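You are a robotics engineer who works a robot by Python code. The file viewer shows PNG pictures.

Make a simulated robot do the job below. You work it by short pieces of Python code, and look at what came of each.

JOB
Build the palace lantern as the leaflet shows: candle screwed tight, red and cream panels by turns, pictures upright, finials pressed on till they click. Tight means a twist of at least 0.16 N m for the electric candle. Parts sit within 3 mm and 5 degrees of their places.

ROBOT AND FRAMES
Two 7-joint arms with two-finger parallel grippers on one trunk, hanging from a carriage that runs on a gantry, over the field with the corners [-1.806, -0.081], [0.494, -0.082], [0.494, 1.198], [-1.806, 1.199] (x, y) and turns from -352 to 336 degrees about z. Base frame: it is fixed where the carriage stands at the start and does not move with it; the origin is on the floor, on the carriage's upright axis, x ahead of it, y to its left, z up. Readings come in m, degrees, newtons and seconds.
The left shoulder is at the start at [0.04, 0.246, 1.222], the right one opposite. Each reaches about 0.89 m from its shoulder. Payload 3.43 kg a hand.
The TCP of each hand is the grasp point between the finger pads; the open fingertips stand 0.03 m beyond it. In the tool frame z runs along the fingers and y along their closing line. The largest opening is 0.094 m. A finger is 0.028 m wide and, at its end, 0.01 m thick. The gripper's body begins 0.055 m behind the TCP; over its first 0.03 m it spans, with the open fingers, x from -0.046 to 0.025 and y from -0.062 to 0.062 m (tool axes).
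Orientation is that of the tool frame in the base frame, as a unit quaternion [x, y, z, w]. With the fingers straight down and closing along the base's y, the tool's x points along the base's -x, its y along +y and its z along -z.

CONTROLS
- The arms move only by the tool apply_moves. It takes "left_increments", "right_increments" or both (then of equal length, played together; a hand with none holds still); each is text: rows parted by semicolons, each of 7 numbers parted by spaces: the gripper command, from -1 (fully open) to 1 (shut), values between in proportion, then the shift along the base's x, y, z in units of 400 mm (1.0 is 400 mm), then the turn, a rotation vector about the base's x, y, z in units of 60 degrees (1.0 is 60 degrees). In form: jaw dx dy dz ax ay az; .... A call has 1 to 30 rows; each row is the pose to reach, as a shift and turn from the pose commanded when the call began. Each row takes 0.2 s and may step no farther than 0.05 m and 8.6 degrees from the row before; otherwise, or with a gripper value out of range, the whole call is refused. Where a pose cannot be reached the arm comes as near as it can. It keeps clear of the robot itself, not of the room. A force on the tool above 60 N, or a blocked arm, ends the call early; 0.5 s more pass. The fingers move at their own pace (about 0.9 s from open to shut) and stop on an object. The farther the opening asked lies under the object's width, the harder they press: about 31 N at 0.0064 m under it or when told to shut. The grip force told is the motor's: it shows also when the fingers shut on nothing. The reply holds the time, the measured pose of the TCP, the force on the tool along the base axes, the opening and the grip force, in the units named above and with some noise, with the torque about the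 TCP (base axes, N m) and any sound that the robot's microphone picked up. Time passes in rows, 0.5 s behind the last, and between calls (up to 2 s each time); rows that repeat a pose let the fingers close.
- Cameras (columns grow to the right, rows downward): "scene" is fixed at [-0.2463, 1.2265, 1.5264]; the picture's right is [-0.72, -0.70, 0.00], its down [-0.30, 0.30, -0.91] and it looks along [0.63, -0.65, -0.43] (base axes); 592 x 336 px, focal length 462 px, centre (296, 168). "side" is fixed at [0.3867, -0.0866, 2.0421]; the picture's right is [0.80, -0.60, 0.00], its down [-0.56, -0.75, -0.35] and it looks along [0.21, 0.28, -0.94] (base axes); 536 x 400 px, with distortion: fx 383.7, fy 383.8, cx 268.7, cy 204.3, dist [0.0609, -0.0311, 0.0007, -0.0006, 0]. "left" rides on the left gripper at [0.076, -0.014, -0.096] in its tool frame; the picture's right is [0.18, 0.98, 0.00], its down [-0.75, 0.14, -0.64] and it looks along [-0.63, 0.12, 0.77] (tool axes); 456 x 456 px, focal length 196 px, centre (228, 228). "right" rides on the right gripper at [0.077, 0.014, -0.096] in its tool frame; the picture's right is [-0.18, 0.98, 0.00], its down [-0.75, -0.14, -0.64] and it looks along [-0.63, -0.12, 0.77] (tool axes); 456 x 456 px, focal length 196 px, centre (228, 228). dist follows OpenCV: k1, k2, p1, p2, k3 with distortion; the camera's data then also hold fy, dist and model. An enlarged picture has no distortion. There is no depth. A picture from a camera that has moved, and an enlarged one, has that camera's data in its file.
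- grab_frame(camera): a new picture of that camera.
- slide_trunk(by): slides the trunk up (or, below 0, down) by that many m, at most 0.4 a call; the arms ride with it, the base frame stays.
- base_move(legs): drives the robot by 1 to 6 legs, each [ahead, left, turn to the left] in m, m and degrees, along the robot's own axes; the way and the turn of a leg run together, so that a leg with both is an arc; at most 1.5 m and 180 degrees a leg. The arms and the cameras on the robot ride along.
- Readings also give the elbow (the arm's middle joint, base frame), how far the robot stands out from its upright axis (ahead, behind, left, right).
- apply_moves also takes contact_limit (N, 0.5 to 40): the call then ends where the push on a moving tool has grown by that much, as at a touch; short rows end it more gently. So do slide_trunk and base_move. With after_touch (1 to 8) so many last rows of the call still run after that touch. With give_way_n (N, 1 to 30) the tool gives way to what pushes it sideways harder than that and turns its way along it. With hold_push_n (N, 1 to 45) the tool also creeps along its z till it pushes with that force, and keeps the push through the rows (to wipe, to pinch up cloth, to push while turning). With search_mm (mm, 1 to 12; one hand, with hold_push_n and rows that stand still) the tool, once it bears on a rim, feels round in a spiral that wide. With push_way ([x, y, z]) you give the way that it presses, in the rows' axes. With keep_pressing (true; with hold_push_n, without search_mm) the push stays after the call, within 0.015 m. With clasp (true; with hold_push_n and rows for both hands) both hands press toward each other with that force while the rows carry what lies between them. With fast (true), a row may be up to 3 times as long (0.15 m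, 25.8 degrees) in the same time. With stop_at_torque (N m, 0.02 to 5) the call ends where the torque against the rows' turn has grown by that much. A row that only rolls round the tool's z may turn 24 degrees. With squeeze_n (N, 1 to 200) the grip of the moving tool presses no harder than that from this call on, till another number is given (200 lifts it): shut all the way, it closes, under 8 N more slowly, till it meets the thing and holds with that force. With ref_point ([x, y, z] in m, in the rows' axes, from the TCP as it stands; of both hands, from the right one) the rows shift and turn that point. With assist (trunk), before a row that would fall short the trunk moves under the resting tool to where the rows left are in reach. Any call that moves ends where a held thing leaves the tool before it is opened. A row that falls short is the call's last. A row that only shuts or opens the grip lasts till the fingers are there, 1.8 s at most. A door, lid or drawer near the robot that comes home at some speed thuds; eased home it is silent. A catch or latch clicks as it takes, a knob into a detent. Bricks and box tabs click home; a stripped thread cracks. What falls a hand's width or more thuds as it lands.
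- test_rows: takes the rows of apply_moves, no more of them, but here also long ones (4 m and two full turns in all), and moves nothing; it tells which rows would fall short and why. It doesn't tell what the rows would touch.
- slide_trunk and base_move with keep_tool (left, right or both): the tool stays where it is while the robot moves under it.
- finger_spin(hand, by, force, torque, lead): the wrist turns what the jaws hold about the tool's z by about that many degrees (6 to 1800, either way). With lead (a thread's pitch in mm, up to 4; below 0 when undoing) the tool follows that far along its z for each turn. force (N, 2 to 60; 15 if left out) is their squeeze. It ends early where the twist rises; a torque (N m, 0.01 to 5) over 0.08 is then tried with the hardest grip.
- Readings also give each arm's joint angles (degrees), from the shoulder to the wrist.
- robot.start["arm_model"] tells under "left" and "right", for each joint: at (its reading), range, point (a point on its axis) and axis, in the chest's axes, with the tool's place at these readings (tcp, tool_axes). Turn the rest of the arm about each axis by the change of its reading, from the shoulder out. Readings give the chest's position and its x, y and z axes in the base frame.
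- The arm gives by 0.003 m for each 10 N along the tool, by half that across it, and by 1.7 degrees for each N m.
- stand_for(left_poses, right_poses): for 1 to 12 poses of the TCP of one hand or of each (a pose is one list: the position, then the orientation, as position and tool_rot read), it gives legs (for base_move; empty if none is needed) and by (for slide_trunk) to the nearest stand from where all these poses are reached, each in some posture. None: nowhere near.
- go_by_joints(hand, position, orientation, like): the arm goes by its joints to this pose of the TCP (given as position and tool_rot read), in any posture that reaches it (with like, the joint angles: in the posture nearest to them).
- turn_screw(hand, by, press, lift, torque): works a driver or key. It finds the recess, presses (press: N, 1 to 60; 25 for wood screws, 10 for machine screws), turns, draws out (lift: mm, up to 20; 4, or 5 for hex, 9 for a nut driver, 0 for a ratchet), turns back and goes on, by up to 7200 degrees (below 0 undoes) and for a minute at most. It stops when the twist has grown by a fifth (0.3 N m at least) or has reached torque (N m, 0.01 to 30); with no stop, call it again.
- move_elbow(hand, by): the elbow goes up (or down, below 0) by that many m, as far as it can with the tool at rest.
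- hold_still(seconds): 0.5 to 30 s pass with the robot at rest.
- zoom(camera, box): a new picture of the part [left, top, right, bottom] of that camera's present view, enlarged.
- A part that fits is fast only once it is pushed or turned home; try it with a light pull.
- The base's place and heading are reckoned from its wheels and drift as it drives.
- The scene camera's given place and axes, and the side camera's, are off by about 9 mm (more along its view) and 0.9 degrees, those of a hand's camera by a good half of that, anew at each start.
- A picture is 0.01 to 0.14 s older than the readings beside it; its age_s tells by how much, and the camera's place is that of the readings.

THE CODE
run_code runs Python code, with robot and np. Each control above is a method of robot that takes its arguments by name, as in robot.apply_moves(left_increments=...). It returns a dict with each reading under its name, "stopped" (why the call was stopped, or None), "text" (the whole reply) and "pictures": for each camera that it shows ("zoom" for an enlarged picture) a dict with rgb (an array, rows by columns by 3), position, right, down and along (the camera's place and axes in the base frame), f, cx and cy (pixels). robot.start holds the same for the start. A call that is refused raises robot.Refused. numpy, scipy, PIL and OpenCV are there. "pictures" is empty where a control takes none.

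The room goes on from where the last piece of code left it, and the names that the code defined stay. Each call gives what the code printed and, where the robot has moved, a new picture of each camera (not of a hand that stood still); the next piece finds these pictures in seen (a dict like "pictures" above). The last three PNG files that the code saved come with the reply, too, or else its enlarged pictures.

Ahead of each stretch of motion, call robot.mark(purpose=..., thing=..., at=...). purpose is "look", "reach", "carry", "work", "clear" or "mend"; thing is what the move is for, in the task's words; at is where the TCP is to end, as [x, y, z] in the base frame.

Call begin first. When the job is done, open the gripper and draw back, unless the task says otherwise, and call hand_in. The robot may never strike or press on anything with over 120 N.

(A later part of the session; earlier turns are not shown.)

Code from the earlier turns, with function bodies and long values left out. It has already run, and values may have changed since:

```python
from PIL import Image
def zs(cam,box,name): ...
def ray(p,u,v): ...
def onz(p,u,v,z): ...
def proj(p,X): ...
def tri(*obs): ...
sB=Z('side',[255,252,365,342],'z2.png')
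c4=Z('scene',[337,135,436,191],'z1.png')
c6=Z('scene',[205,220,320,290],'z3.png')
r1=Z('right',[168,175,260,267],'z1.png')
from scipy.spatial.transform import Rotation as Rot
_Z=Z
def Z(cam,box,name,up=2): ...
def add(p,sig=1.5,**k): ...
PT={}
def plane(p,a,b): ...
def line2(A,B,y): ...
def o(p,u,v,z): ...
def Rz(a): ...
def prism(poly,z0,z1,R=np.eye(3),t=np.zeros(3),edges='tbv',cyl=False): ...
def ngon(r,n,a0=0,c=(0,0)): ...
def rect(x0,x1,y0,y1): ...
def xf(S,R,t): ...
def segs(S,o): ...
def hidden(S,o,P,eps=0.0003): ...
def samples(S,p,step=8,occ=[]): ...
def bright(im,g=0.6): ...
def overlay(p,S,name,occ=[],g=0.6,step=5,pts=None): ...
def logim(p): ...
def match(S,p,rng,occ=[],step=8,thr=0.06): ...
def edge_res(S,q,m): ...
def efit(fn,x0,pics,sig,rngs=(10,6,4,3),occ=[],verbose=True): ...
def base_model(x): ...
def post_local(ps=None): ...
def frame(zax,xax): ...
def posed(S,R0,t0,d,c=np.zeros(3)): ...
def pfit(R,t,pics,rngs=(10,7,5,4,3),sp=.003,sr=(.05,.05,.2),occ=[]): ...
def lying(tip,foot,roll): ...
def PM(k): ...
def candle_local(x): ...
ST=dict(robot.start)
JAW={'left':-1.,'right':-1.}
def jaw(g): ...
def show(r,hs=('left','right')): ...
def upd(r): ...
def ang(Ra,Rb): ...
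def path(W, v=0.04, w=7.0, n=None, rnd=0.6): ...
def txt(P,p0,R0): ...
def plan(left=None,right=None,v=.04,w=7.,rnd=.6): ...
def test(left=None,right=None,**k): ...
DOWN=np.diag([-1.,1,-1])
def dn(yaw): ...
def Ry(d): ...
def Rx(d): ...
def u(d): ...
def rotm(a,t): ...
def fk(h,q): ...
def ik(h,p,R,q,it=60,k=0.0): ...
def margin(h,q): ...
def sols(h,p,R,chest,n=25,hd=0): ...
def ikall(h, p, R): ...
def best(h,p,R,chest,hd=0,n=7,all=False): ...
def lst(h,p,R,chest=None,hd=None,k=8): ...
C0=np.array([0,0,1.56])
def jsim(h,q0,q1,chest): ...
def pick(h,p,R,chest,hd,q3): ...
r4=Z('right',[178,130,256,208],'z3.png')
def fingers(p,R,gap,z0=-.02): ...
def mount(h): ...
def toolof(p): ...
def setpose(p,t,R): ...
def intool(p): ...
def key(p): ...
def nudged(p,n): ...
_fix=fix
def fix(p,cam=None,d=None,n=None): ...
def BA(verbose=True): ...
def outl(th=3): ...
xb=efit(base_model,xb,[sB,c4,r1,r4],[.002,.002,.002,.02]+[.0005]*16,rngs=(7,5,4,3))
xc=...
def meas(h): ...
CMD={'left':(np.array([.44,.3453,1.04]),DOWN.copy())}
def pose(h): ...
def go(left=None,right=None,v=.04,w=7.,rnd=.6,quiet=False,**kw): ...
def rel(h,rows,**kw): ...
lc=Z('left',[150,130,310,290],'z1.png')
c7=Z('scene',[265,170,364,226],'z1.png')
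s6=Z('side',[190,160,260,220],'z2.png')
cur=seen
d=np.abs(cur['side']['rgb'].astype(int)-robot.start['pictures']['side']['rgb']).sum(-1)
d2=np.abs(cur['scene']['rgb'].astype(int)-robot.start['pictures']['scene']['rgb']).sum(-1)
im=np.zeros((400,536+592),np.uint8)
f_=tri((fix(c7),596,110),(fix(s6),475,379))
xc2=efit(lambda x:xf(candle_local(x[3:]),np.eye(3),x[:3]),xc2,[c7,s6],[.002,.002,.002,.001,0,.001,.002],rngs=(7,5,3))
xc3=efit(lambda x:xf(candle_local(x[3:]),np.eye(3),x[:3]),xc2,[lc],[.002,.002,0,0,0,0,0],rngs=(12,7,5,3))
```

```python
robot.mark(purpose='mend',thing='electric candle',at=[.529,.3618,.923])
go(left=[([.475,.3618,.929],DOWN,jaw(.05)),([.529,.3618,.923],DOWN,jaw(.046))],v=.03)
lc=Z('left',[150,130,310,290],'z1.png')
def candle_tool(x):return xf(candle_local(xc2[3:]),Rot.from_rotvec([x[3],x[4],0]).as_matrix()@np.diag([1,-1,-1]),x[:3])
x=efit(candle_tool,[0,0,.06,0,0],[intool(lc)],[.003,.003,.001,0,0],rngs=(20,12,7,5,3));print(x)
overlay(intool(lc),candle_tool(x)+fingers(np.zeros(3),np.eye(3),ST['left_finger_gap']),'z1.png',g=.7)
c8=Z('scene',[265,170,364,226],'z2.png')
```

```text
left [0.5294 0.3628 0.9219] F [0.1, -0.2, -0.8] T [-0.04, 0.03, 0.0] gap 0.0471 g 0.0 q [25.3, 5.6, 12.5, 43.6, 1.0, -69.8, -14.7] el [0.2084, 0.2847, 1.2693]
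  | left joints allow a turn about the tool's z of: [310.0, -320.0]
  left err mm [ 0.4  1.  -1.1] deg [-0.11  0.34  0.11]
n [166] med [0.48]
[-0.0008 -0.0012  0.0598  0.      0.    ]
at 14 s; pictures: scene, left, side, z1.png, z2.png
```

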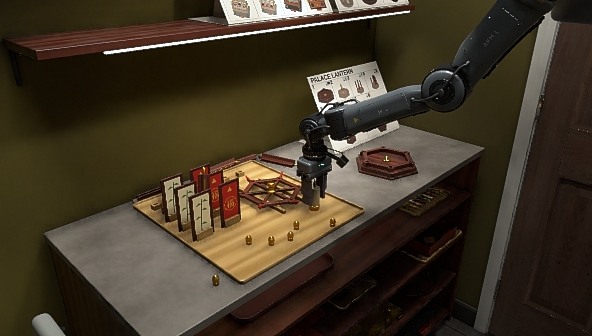

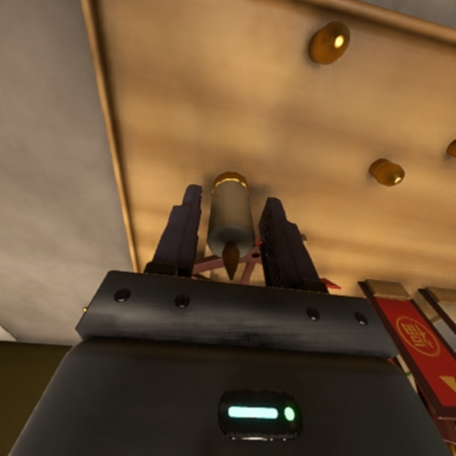

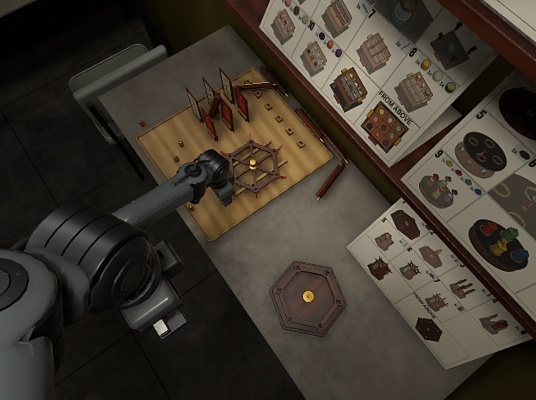

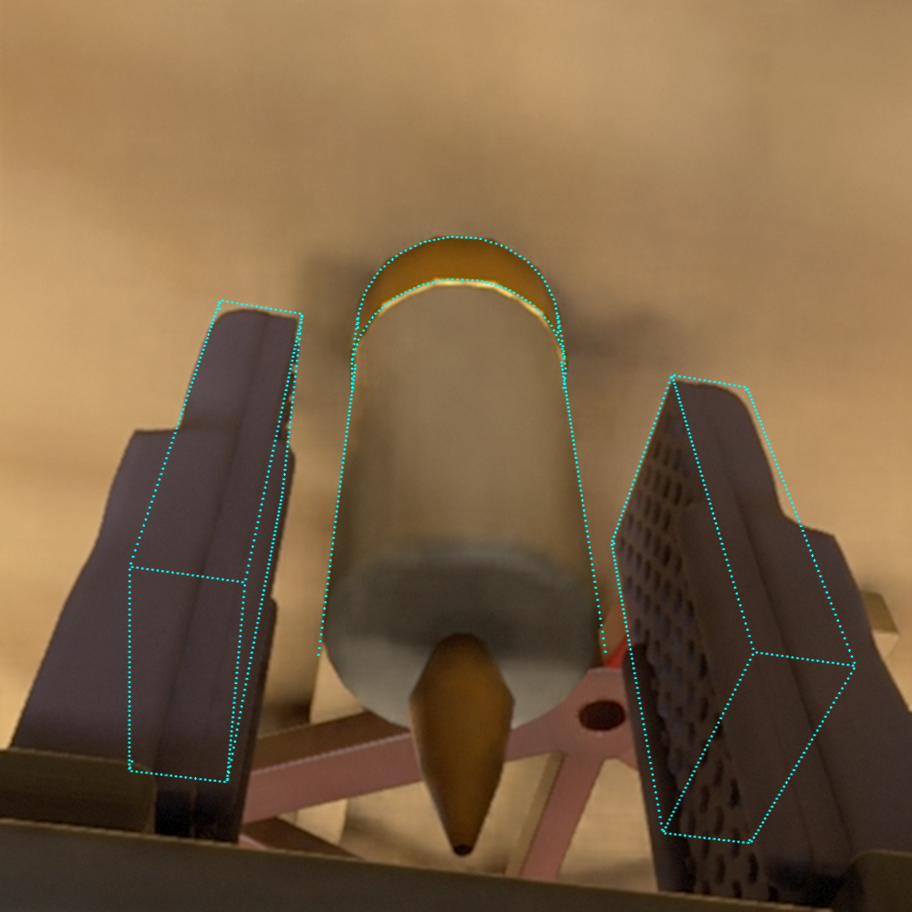

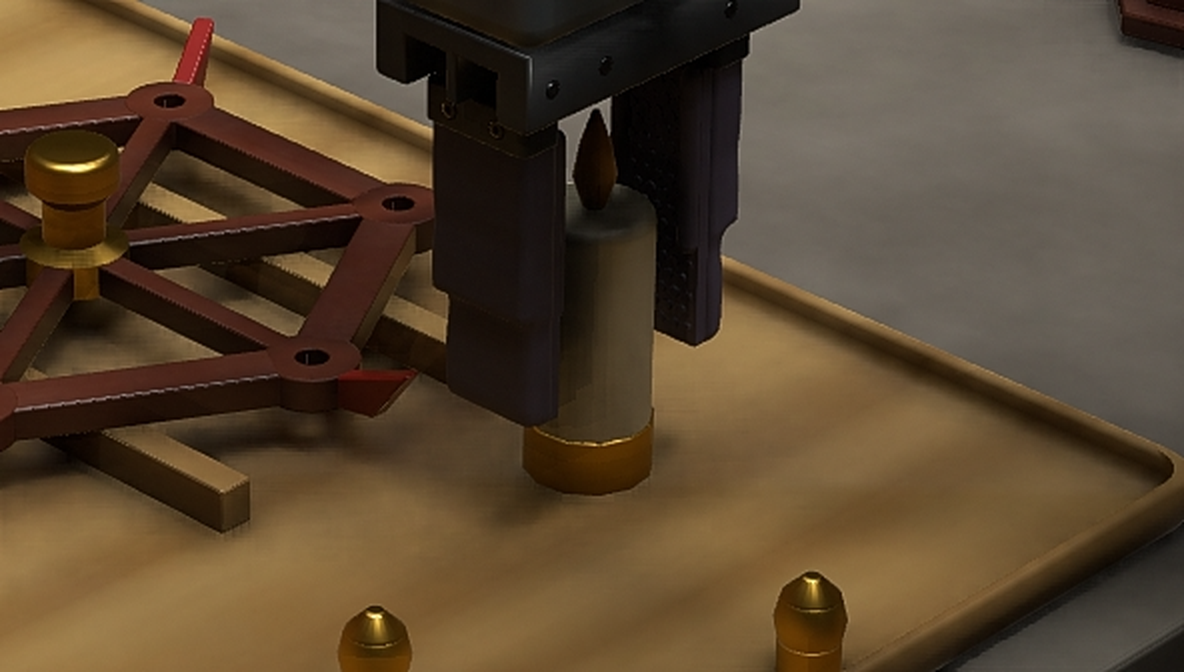

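```python
robot.mark(purpose='reach',thing='electric candle',at=[.5297,.3608,.923])
rel('left',[(jaw(.036),[.0007,-.001,0]),(1,[.0007,-.001,0]),(1,[.0007,-.001,0])],squeeze_n=20)
qR=np.array([-22,5,0,110,-38,-52,0.]);p,R,_,_=fk('right',np.radians(qR));p=p+C0;print(p,R)
robot.mark(purpose='reach',thing='lantern base (to steady it)',at=[float(a) for a in p])
try:
    r=upd(robot.go_by_joints(hand='right',position=[float(a) for a in p],orientation=[float(a) for a in Rot.from_matrix(R).as_quat()],like=[float(a) for a in qR]));show(r);CMD['right']=(p,R)
except robot.Refused as e:print('refused',e)
```

```text
left [0.5308 0.3606 0.9227] F [0.2, 0.7, 0.3] T [-0.03, 0.02, -0.03] gap 0.0289 g 17.6 q [25.4, 5.5, 12.2, 43.6, 1.2, -69.8, -14.5] el [0.2109, 0.2844, 1.2664]
  | left joints allow a turn about the tool's z of: [310.0, -320.0]
[ 0.3689 -0.1578  1.0295] [[-0.6252 -0.6407  0.4457]
 [-0.5522  0.7667  0.3275]
 [-0.5516 -0.0414 -0.8331]]
left [0.5289 0.3623 0.9227] F [-0.4, -0.7, 0.3] T [0.03, 0.03, -0.02] gap 0.0289 g 17.7 q [25.3, 5.4, 12.4, 43.6, 1.6, -69.6, -15.1] el [0.2103, 0.2862, 1.2686]
right [ 0.3678 -0.1578  1.0298] F [0.5, 0.1, -0.8] T [0.0, -0.04, -0.01] gap 0.0939 g 0.0 q [-21.9, 6.3, -0.9, 110.0, -37.6, -51.5, 1.1] el [-0.0552, -0.2842, 1.2365]
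at 23 s; pictures: scene, right, left, side
```

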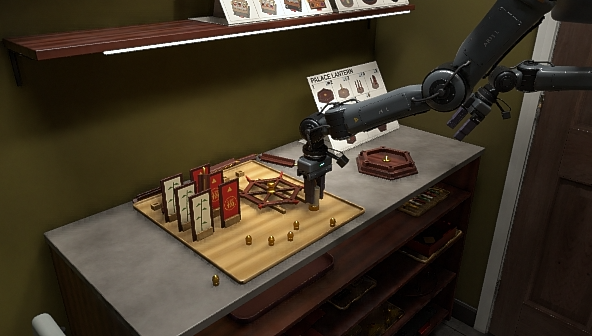

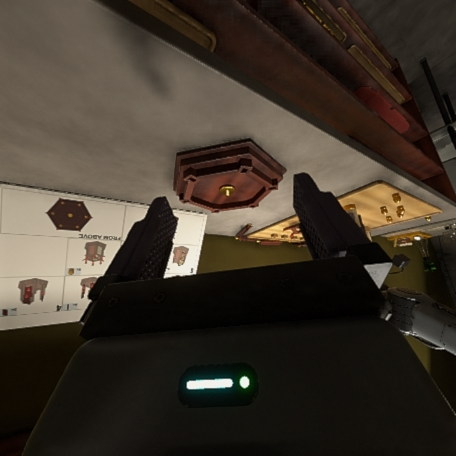

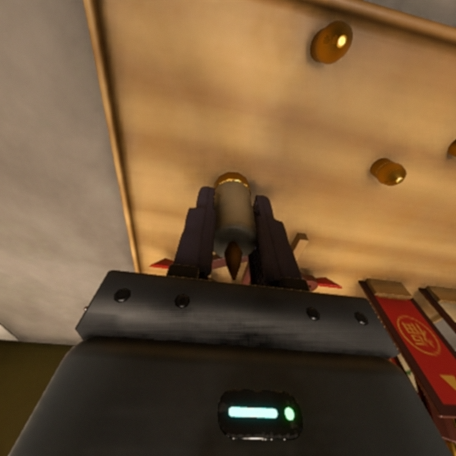

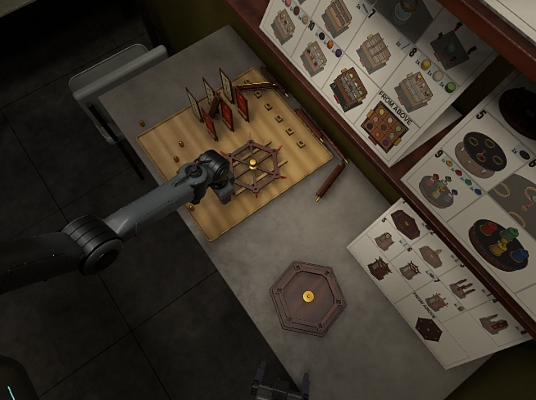

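```python
r5=Z('right',[168,120,292,244],'z1.png');overlay(r5,base_model(xb),'z1.png',g=.6)
r6=Z('right',[5,235,125,330],'z2.png');Image.fromarray(bright(r6['rgb'][::-1,::-1],.8)).save('z2.png')
s7=Z('side',[120,95,210,190],'z3.png')
```

```text
at 23 s; pictures: z1.png, z2.png, z3.png
```

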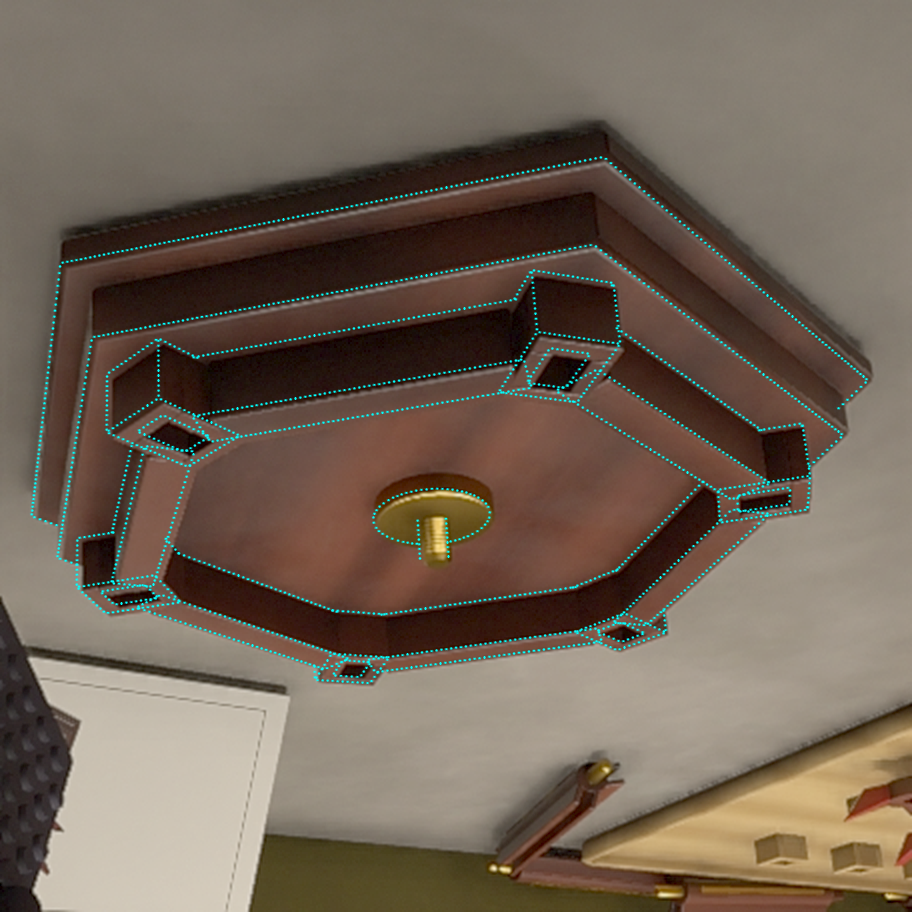

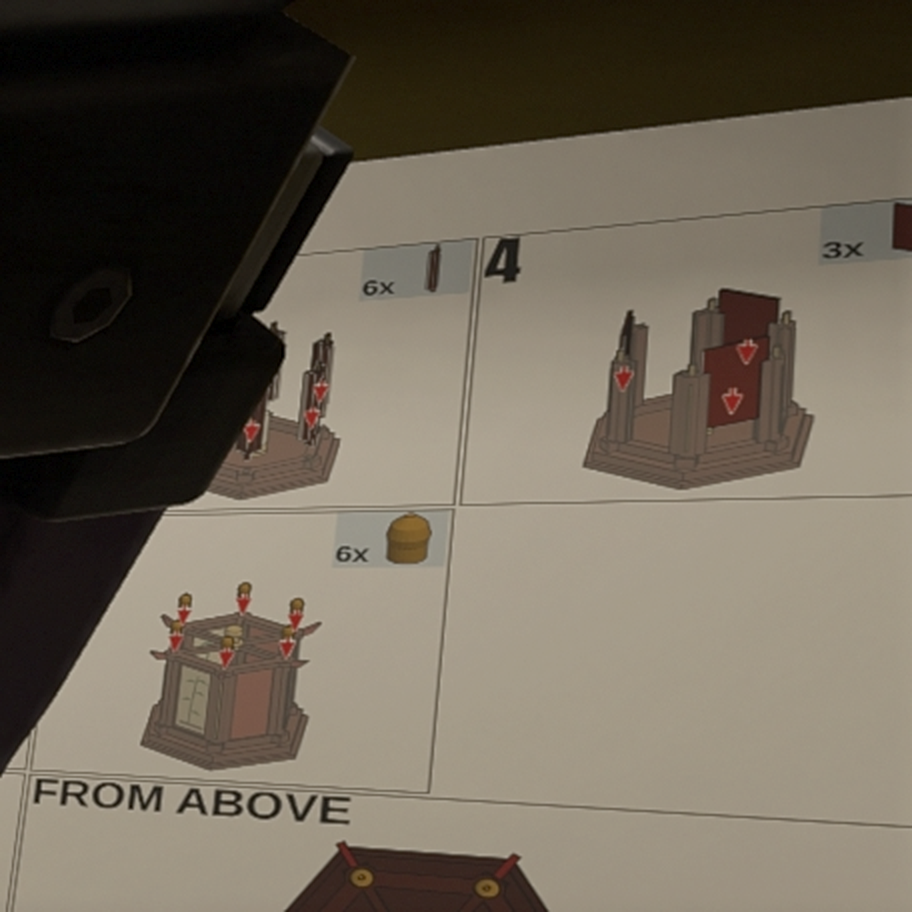

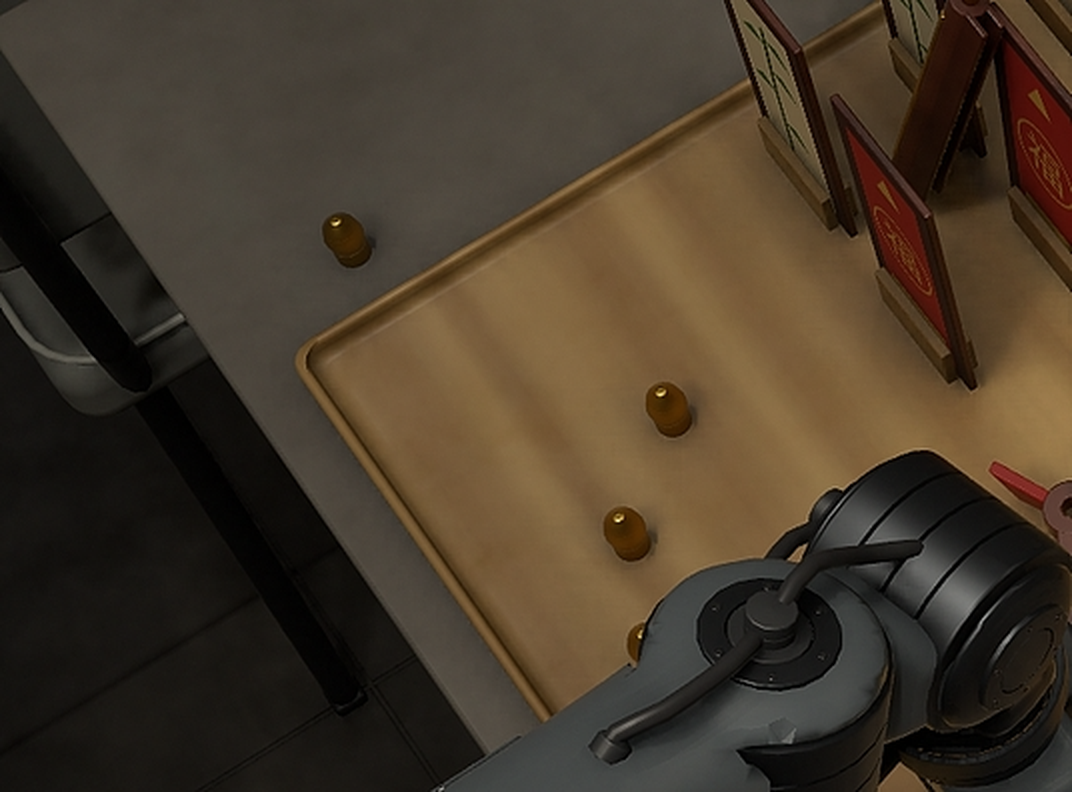

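```python
add(r5,2,Sd=(176,437),Se=(562,371),Sf=(765,503),Sa=(623,634),Sb=(353,670),Sc=(133,597),stud=(437,560))
add(s7,1.5,F6=(335,220),F5=(660,391),F4=(619,517));add(c6,1.5,F6=(140,530))
lf=Z('left',[305,10,420,195],'z1.png')
BA();outl()
xb=efit(base_model,xb,[sB,c4,r1,r4,r5],[.002,.002,.002,.02]+[.0005]*16,rngs=(5,4,3));print(xb[:3],np.degrees(xb[3]),(xb[4:]*1000).round(1))
print(PT['F6'])
Wc=[([.5297,.3608,.97],DOWN),([.45,.27,1.02],None),([.30,.04,1.03],dn(-15))]
test(left=Wc)
```

```text
scene [ 0.57 -0.19 -0.44] [ 0.4  2.3 -5. ]
side [-0.02 -0.4  -0.19] [ 0.1  1.5 20. ]
left [ 0.08 -0.21  0.09] [-2.6 -4.9 -2.3]
right [-0.01  0.1  -0.03] [-1.9 -0.9 -4.6]
left [ 0.06 -0.   -0.05] [ 0.1  0.  -0.1]
left [-0.05  0.01  0.03] [-0.  -0.2  0.3]
right [-0.02 -0.02  0.04] [ 0.4 -0.2 -0.1]
right [ 0.06 -0.04  0.02] [-0.3  0.8 -0.1]
right [-0.03  0.01 -0.04] [-0.2 -0.4  0.2]
fg [13.5725 29.6598  0.5126] rms 0.5546273773373029 [ 0.4 -0.7  0.1  1.1  0.  -0.5 -0.6  0.2 -1.2  0.8  0.7 -3.   0.2  0.9 -0.1 -0.4  0.1 -0.9  0.3  0.7]
n [1464, 1047, 1350, 1250, 1192] med [0.51, 0.74, 0.77, 0.67, 0.8]
[ 0.5558 -0.0378  0.8606] 13.152646991052114 [114.1   9.2 106.2  23.5  84.7  11.1   9.1   6.4   4.4  38.   78.8  67.8  15.5  28.8   3.7  41. ]
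[0.4589 0.7616 0.883 ]
14 rows: every row is in reach
at 23 s; pictures: scene, side, z1.png
```

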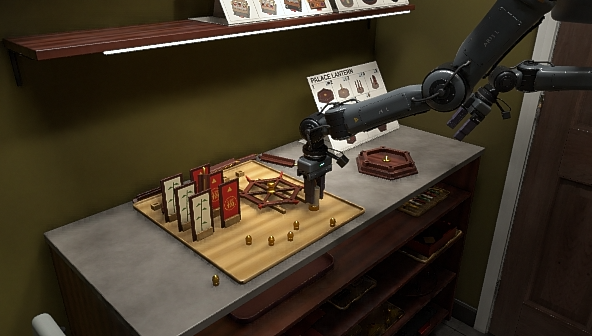

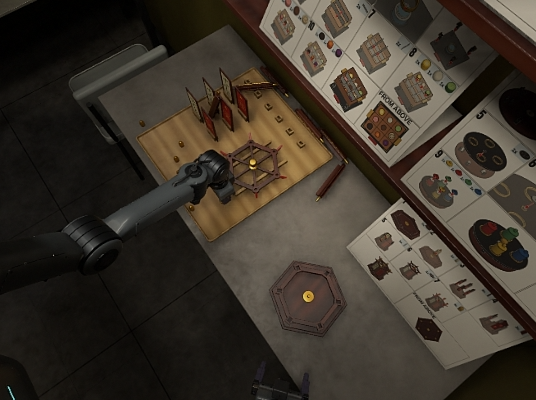

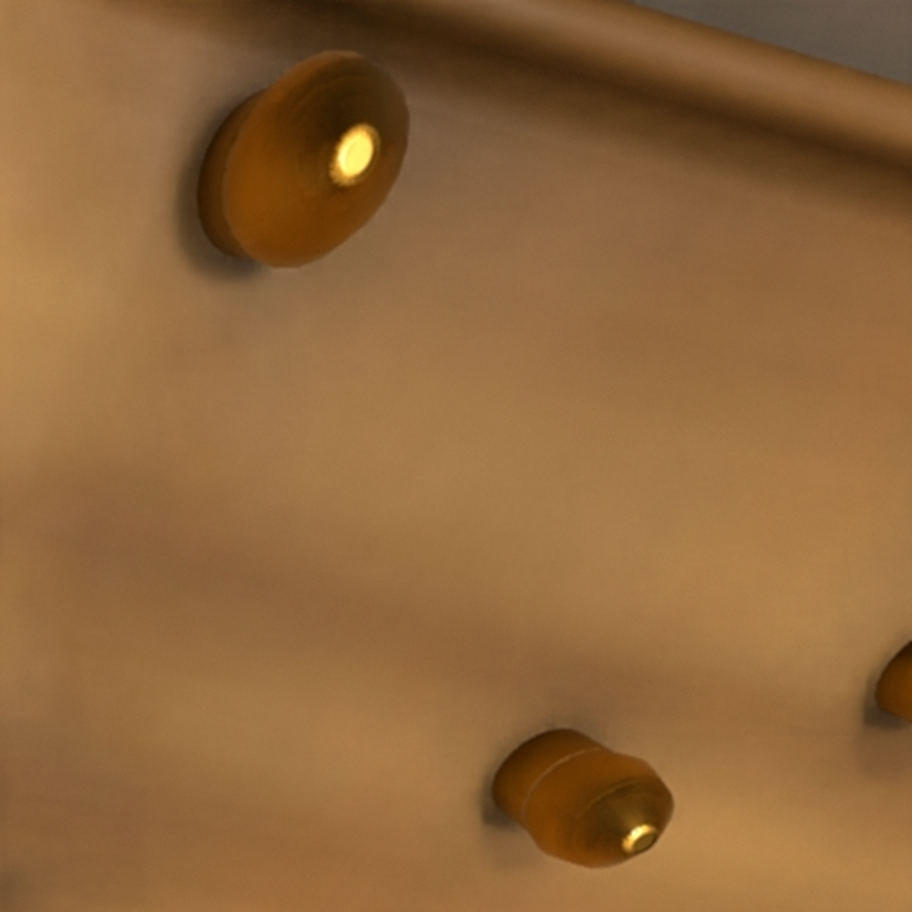

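```python
add(lf,3,F1=(356,154),F2=(640,840))
robot.mark(purpose='carry',thing='electric candle',at=[.556,-.038,.96])
go(left=Wc)
l5=Z('left',[100,150,300,290],'z1.png')
r=upd(robot.base_move(legs=[[.2516,.1693,-25]]));show(r);print(r['robot x, y, heading'],r['chest position'],r['stands out']);CMD.clear()
```

```text
left [0.3005 0.0404 1.0294] F [-0.3, -0.4, -0.3] T [-0.02, -0.02, 0.01] gap 0.0289 g 17.8 q [-7.1, 7.9, -41.7, 105.2, 11.1, -94.5, 16.1] el [0.0241, 0.2697, 1.2205]
  | left joints allow a turn about the tool's z of: [250.0, -200.0]
  left err mm [ 0.5  0.4 -0.6] deg [-0.03 -0.23 -0.29]
left [0.5737 0.0237 1.029 ] F [-0.4, -0.3, -0.6] T [0.02, 0.03, 0.0] gap 0.0289 g 17.8 q [-7.1, 7.9, -41.7, 105.2, 11.1, -94.5, 16.1] el [0.4208, 0.3546, 1.2217]
right [ 0.5517 -0.184   1.0292] F [-0.5, -0.1, 0.1] T [-0.04, 0.0, 0.01] gap 0.0939 g 0.1 q [-21.9, 6.3, -1.0, 110.0, -37.6, -51.5, 1.1] el [0.1136, -0.1143, 1.2349]
[0.281, 0.117, -25.3] [0.2858, 0.1157, 1.56] [0.427, 0.116, 0.342, 0.337]
at 28 s; pictures: scene, right, left, side, z1.png
```

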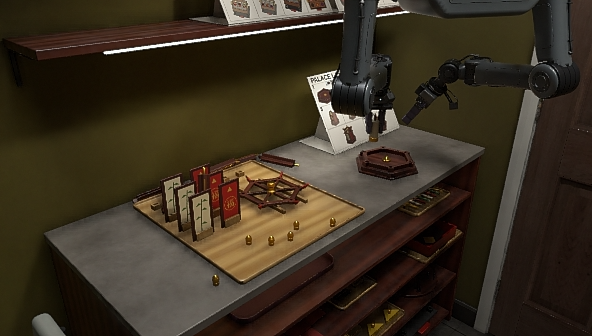

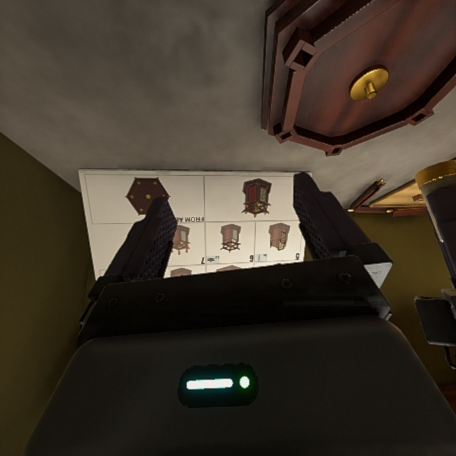

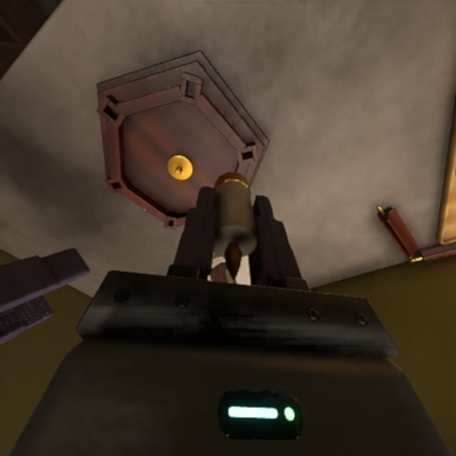

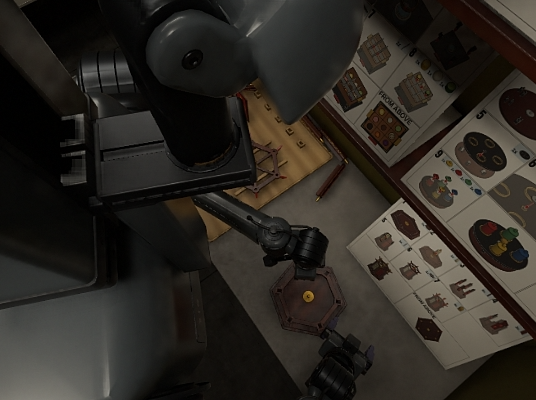

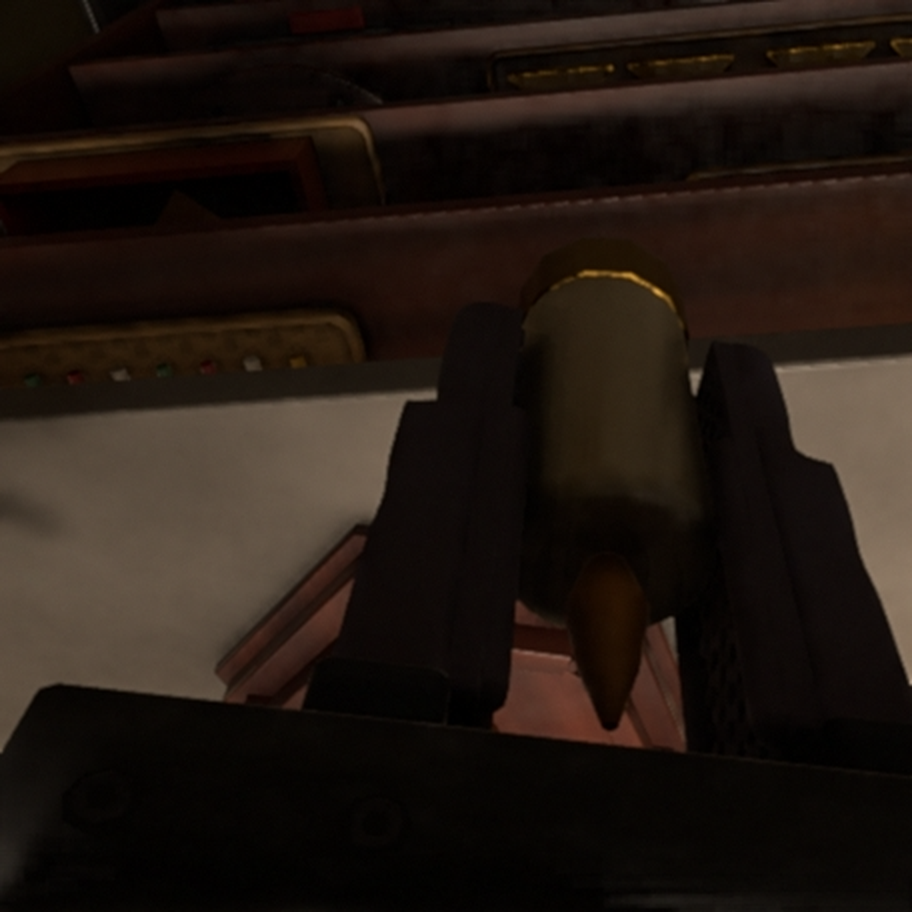

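```python
l6=Z('left',[90,45,280,235],'z1.png');r7=Z('right',[255,0,456,201],'z2.png')
def selfloc(pics,S,occ=[],rngs=(25,15,8,5,3),sp=.006,sr=.01,init=None):
    # true tool pose from pictures of one hand taken at one stop, against a known model
    t0,R0=init or toolof(pics[0]);T=[intool(p) for p in pics]
    def tp(x):return t0+x[:3],Rot.from_rotvec(x[3:]).as_matrix()@R0
    def fn(x):t,R=tp(x);return xf(S,R.T,-R.T@t)
    x=efit(fn,np.zeros(6),T,[sp]*3+list(np.ones(3)*sr),rngs=rngs,occ=occ);return tp(x)
def hand_occ(gap):
    return [prism(rect(-.016,.016,gap/2-.001,gap/2+.014),-.055,.031),prism(rect(-.016,.016,-gap/2-.014,-gap/2+.001),-.055,.031),prism(rect(-.046,.027,-.052,.052),-.12,-.054)]
BM=base_model(xb)
cand=[prism(ngon(.0158,12),-.036,.061)]
tl,Rl=selfloc([l6],BM,hand_occ(.029)+cand);tr_,Rr=selfloc([r7],BM,hand_occ(.094))
for h,(t,R),p in(('left',(tl,Rl),l6),('right',(tr_,Rr),r7)):
    for t0,R0 in(toolof(p),meas(h)):print(h,t,(t-t0)*1000,np.degrees(Rot.from_matrix(R@R0.T).as_rotvec()))
overlay(setpose(l6,tl,Rl),BM,'z1.png');overlay(setpose(r7,tr_,Rr),BM,'z2.png')
l7=Z('left',[360,170,456,270],'z3.png');overlay(setpose(l7,tl,Rl),[],'z3.png',pts=[PT['P6t'],PT['P5t']])
```

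```text
n [1408] med [0.58]
n [1182] med [0.53]
left [0.5717 0.0249 1.0317] [-0.9166  1.2506  2.2718] [ 0.4647 -0.1817 -0.028 ]
left [0.5717 0.0249 1.0317] [-1.9796  1.2218  2.6691] [ 0.4157 -0.2291 -0.061 ]
right [ 0.55   -0.1829  1.0304] [-2.2305  1.8156  0.1713] [-0.008   0.0417 -0.0862]
right [ 0.55   -0.1829  1.0304] [-1.688   1.1363  1.2294] [-0.1039  0.0907 -0.0163]
at 28 s; pictures: z1.png, z2.png, z3.png
```

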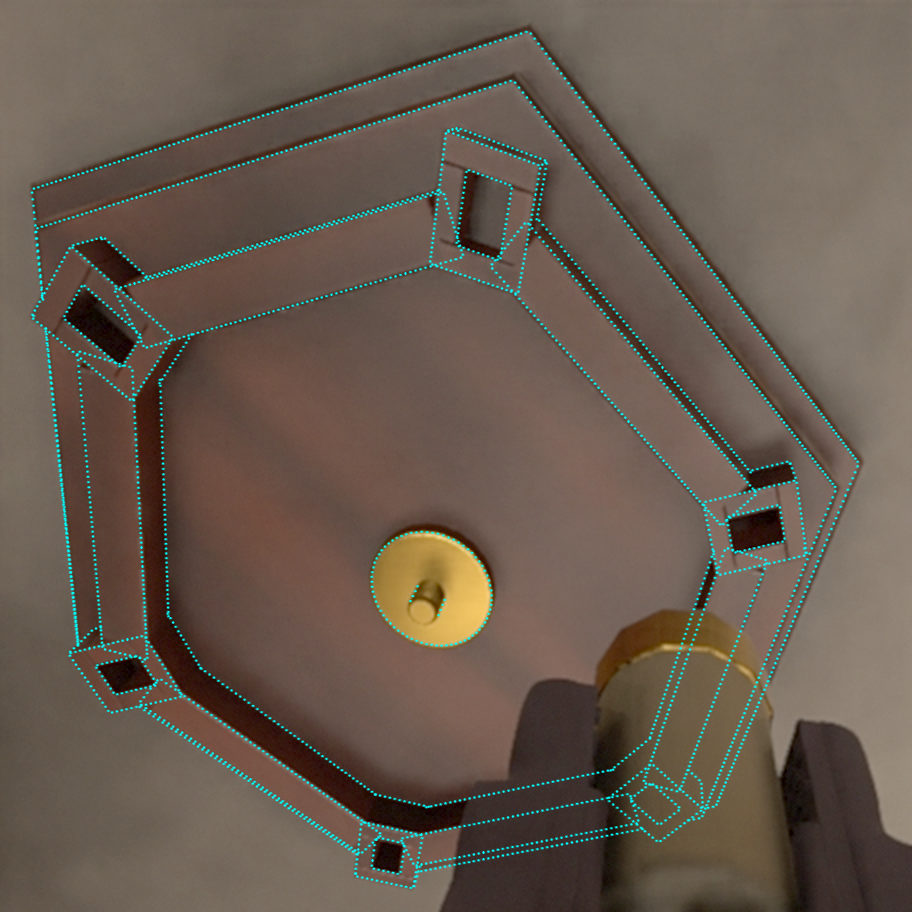

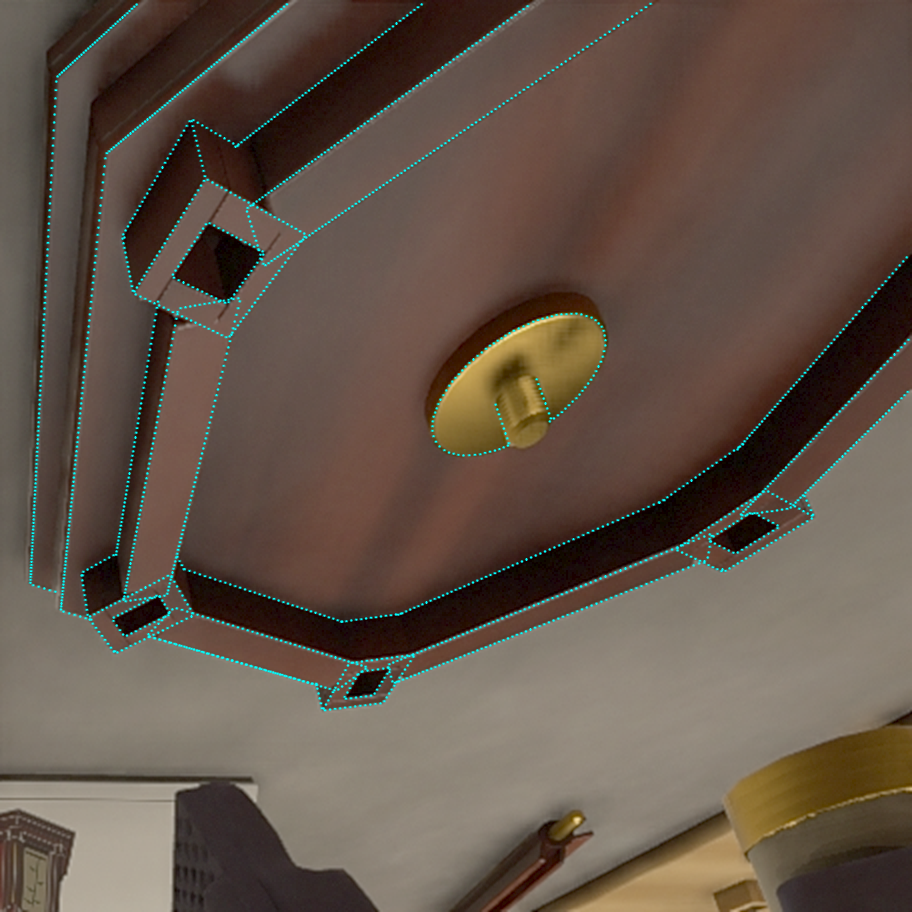

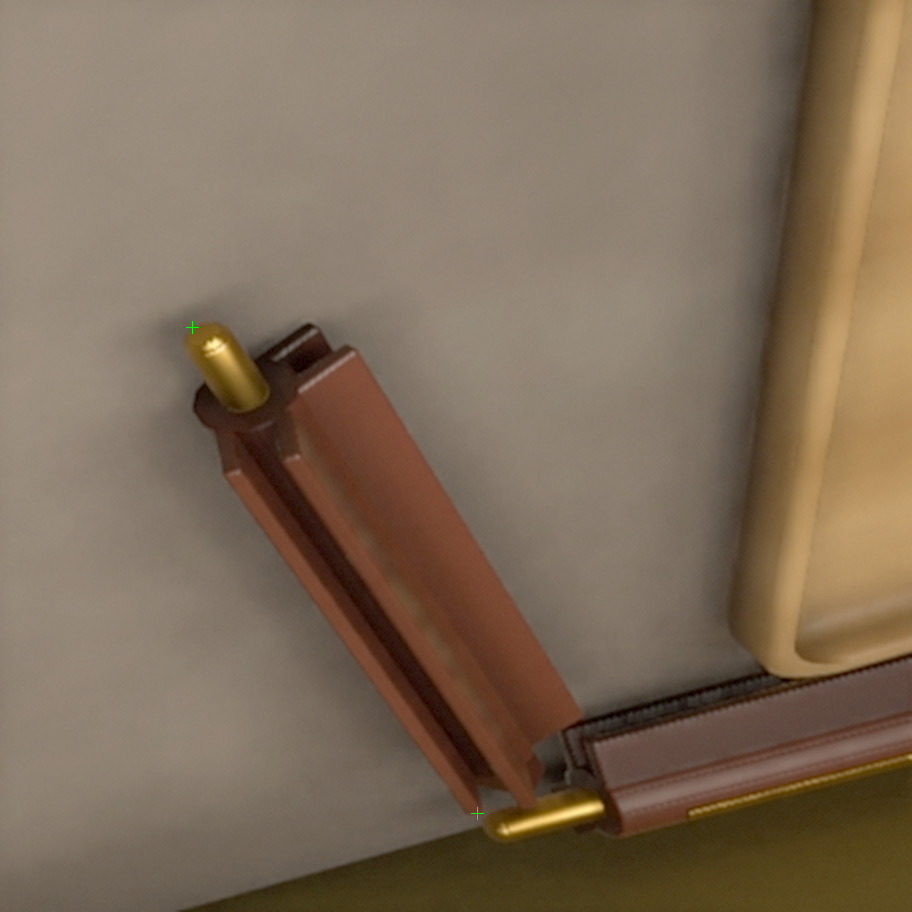

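```python
xb[4:]*=1.002;xb[2]=.8601;BM=base_model(xb)
for h,p,oc in(('left',l6,hand_occ(.029)+cand),('right',r7,hand_occ(.094))):
    Rm=Rot.from_matrix(np.array([toolof(p)[1],meas(h)[1]])).mean().as_matrix();tm=(toolof(p)[0]+meas(h)[0])/2
    t,R=selfloc([p],BM,oc,sr=0,init=(tm,Rm));print(h,t,(t-tm)*1000,Rot.from_matrix(R@DOWN.T).as_rotvec(degrees=True));CMD[h]=(t,R)
lc=Z('left',[180,160,290,290],'z1.png')
x=efit(candle_tool,[0,0,.0598,0,0],[intool(lc)],[.002,.002,0,0,0],rngs=(12,7,5,3),occ=hand_occ(.031));print(x)
overlay(intool(lc),candle_tool(x),'z1.png',g=.5,pts=[[x[0],x[1],.0598-.0953]],occ=hand_occ(.031))
BC=np.array([xb[0],xb[1],0]);hd=np.degrees(xb[3])+30;ZS=xb[2]+xb[13];print(ZS)
Rh=Rz(np.radians(hd))@Ry(-52)@DOWN
ph=BC-u(hd)*.0735+[0,0,ZS]-Rh[:,0]*.0136-Rh[:,2]*.0297
WR=[(ph-Rh[:,2]*.03+[0,0,.03],Rh,jaw(.04)),(ph+[0,0,.004],Rh,jaw(.036))]
WL=[(BC+[0,0,1.0],dn(-40)),(BC+[0,0,.967],dn(-40))]
test(left=WL,right=WR,v=.03)
```

```text
n [1411] med [0.8]
left [0.5721 0.0261 1.0305] [-1.0986  2.4603  1.2523] [ -0.0152  -0.2654 -40.2566]
n [1179] med [0.57]
right [ 0.5499 -0.1832  1.03  ] [-2.1172  1.1188  0.2946] [  2.0669 -33.6815  15.0953]
n [134] med [1.07]
[-0.0011  0.0003  0.0598  0.      0.    ]
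0.8981418047207281
9 rows: every row is in reach
at 28 s; pictures: scene, side, z1.png
```

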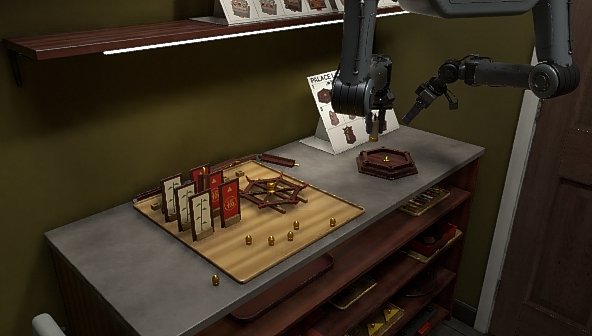

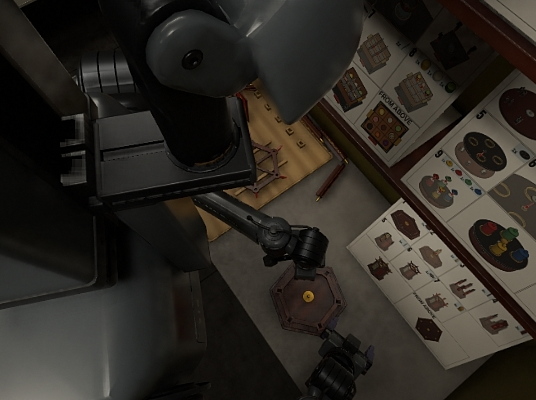

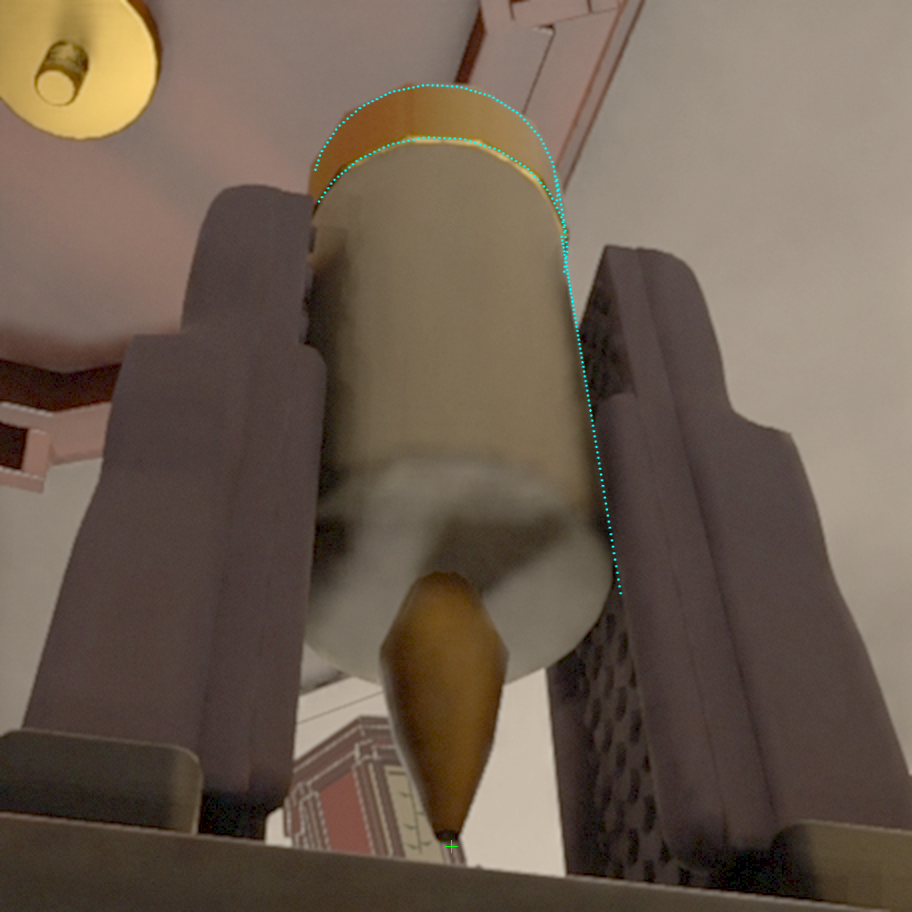

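```python
DRIFT=np.array([-.0017,.0016,0.0005])
def meas(h):return np.array(ST[h+'_position'],float)+DRIFT,Rot.from_quat(ST[h+'_tool_rot']).as_matrix()
def Z(cam,box,name,up=2):
    q=_Z(cam,box,name,up);q['cam']=cam
    if cam in('left','right'):q['position']=q['position']+DRIFT
    return q
def boxat(cam,X,half):
    p=robot.start['pictures'][cam] if cam in('scene','side') else None
    if p is None:
        p=dict(robot.start['pictures'][cam],cam=cam);p=setpose(p,*meas(cam))
    uv=proj(_fix(p,cam),X)[0];H,W=p['rgb'].shape[:2];hw=half*W/H
    u0=np.clip(uv[0],hw,W-hw);v0=np.clip(uv[1],half,H-half)
    return [int(round(a)) for a in(u0-hw,v0-half,u0+hw,v0+half)]
def ZA(cam,X,half,name):return Z(cam,boxat(cam,X,half),name)
def mk(purpose,thing,at):robot.mark(purpose=purpose,thing=thing,at=[round(float(a),4) for a in at])
off=dn(-40)@np.array([-.0008,0,0])
WL=[(BC-off+[0,0,1.0],dn(-40)),(BC-off+[0,0,.967],dn(-40))]
mk('carry','electric candle',WL[-1][0])
go(left=WL,right=WR,v=.03)
stud=BC+[0,0,.901]
r8=ZA('right',stud+[0,0,.01],55,'z1.png');c9=ZA('scene',stud+[0,0,.02],28,'z2.png');l8=ZA('left',stud,130,'z3.png')
```

```text
left [ 0.5552 -0.0394  0.9663] F [-0.3, -0.1, -1.3] T [-0.02, 0.02, 0.02] gap 0.0289 g 17.7 q [-1.2, -0.1, -46.5, 85.3, 11.3, -84.2, 20.1] el [0.4309, 0.2951, 1.2203]
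right [ 0.493  -0.0984  0.9325] F [0.2, 0.8, 0.0] T [0.0, 0.0, -0.01] gap 0.0354 g 0.0 q [-20.1, 12.1, -4.3, 83.6, -53.4, -14.9, -19.8] el [0.1116, -0.1516, 1.24]
  | left joints allow a turn about the tool's z of: [350.0, -90.0]
  | right joints allow a turn about the tool's z of: [150.0, -230.0]
  left err mm [-1.7 -0.5 -0.2] deg [-0.08 -0.22 -0.24]
  right err mm [0.1 1.6 1.9] deg [-0.21  0.27  0.14]
at 31 s; pictures: scene, right, left, side, z1.png, z2.png, z3.png
```

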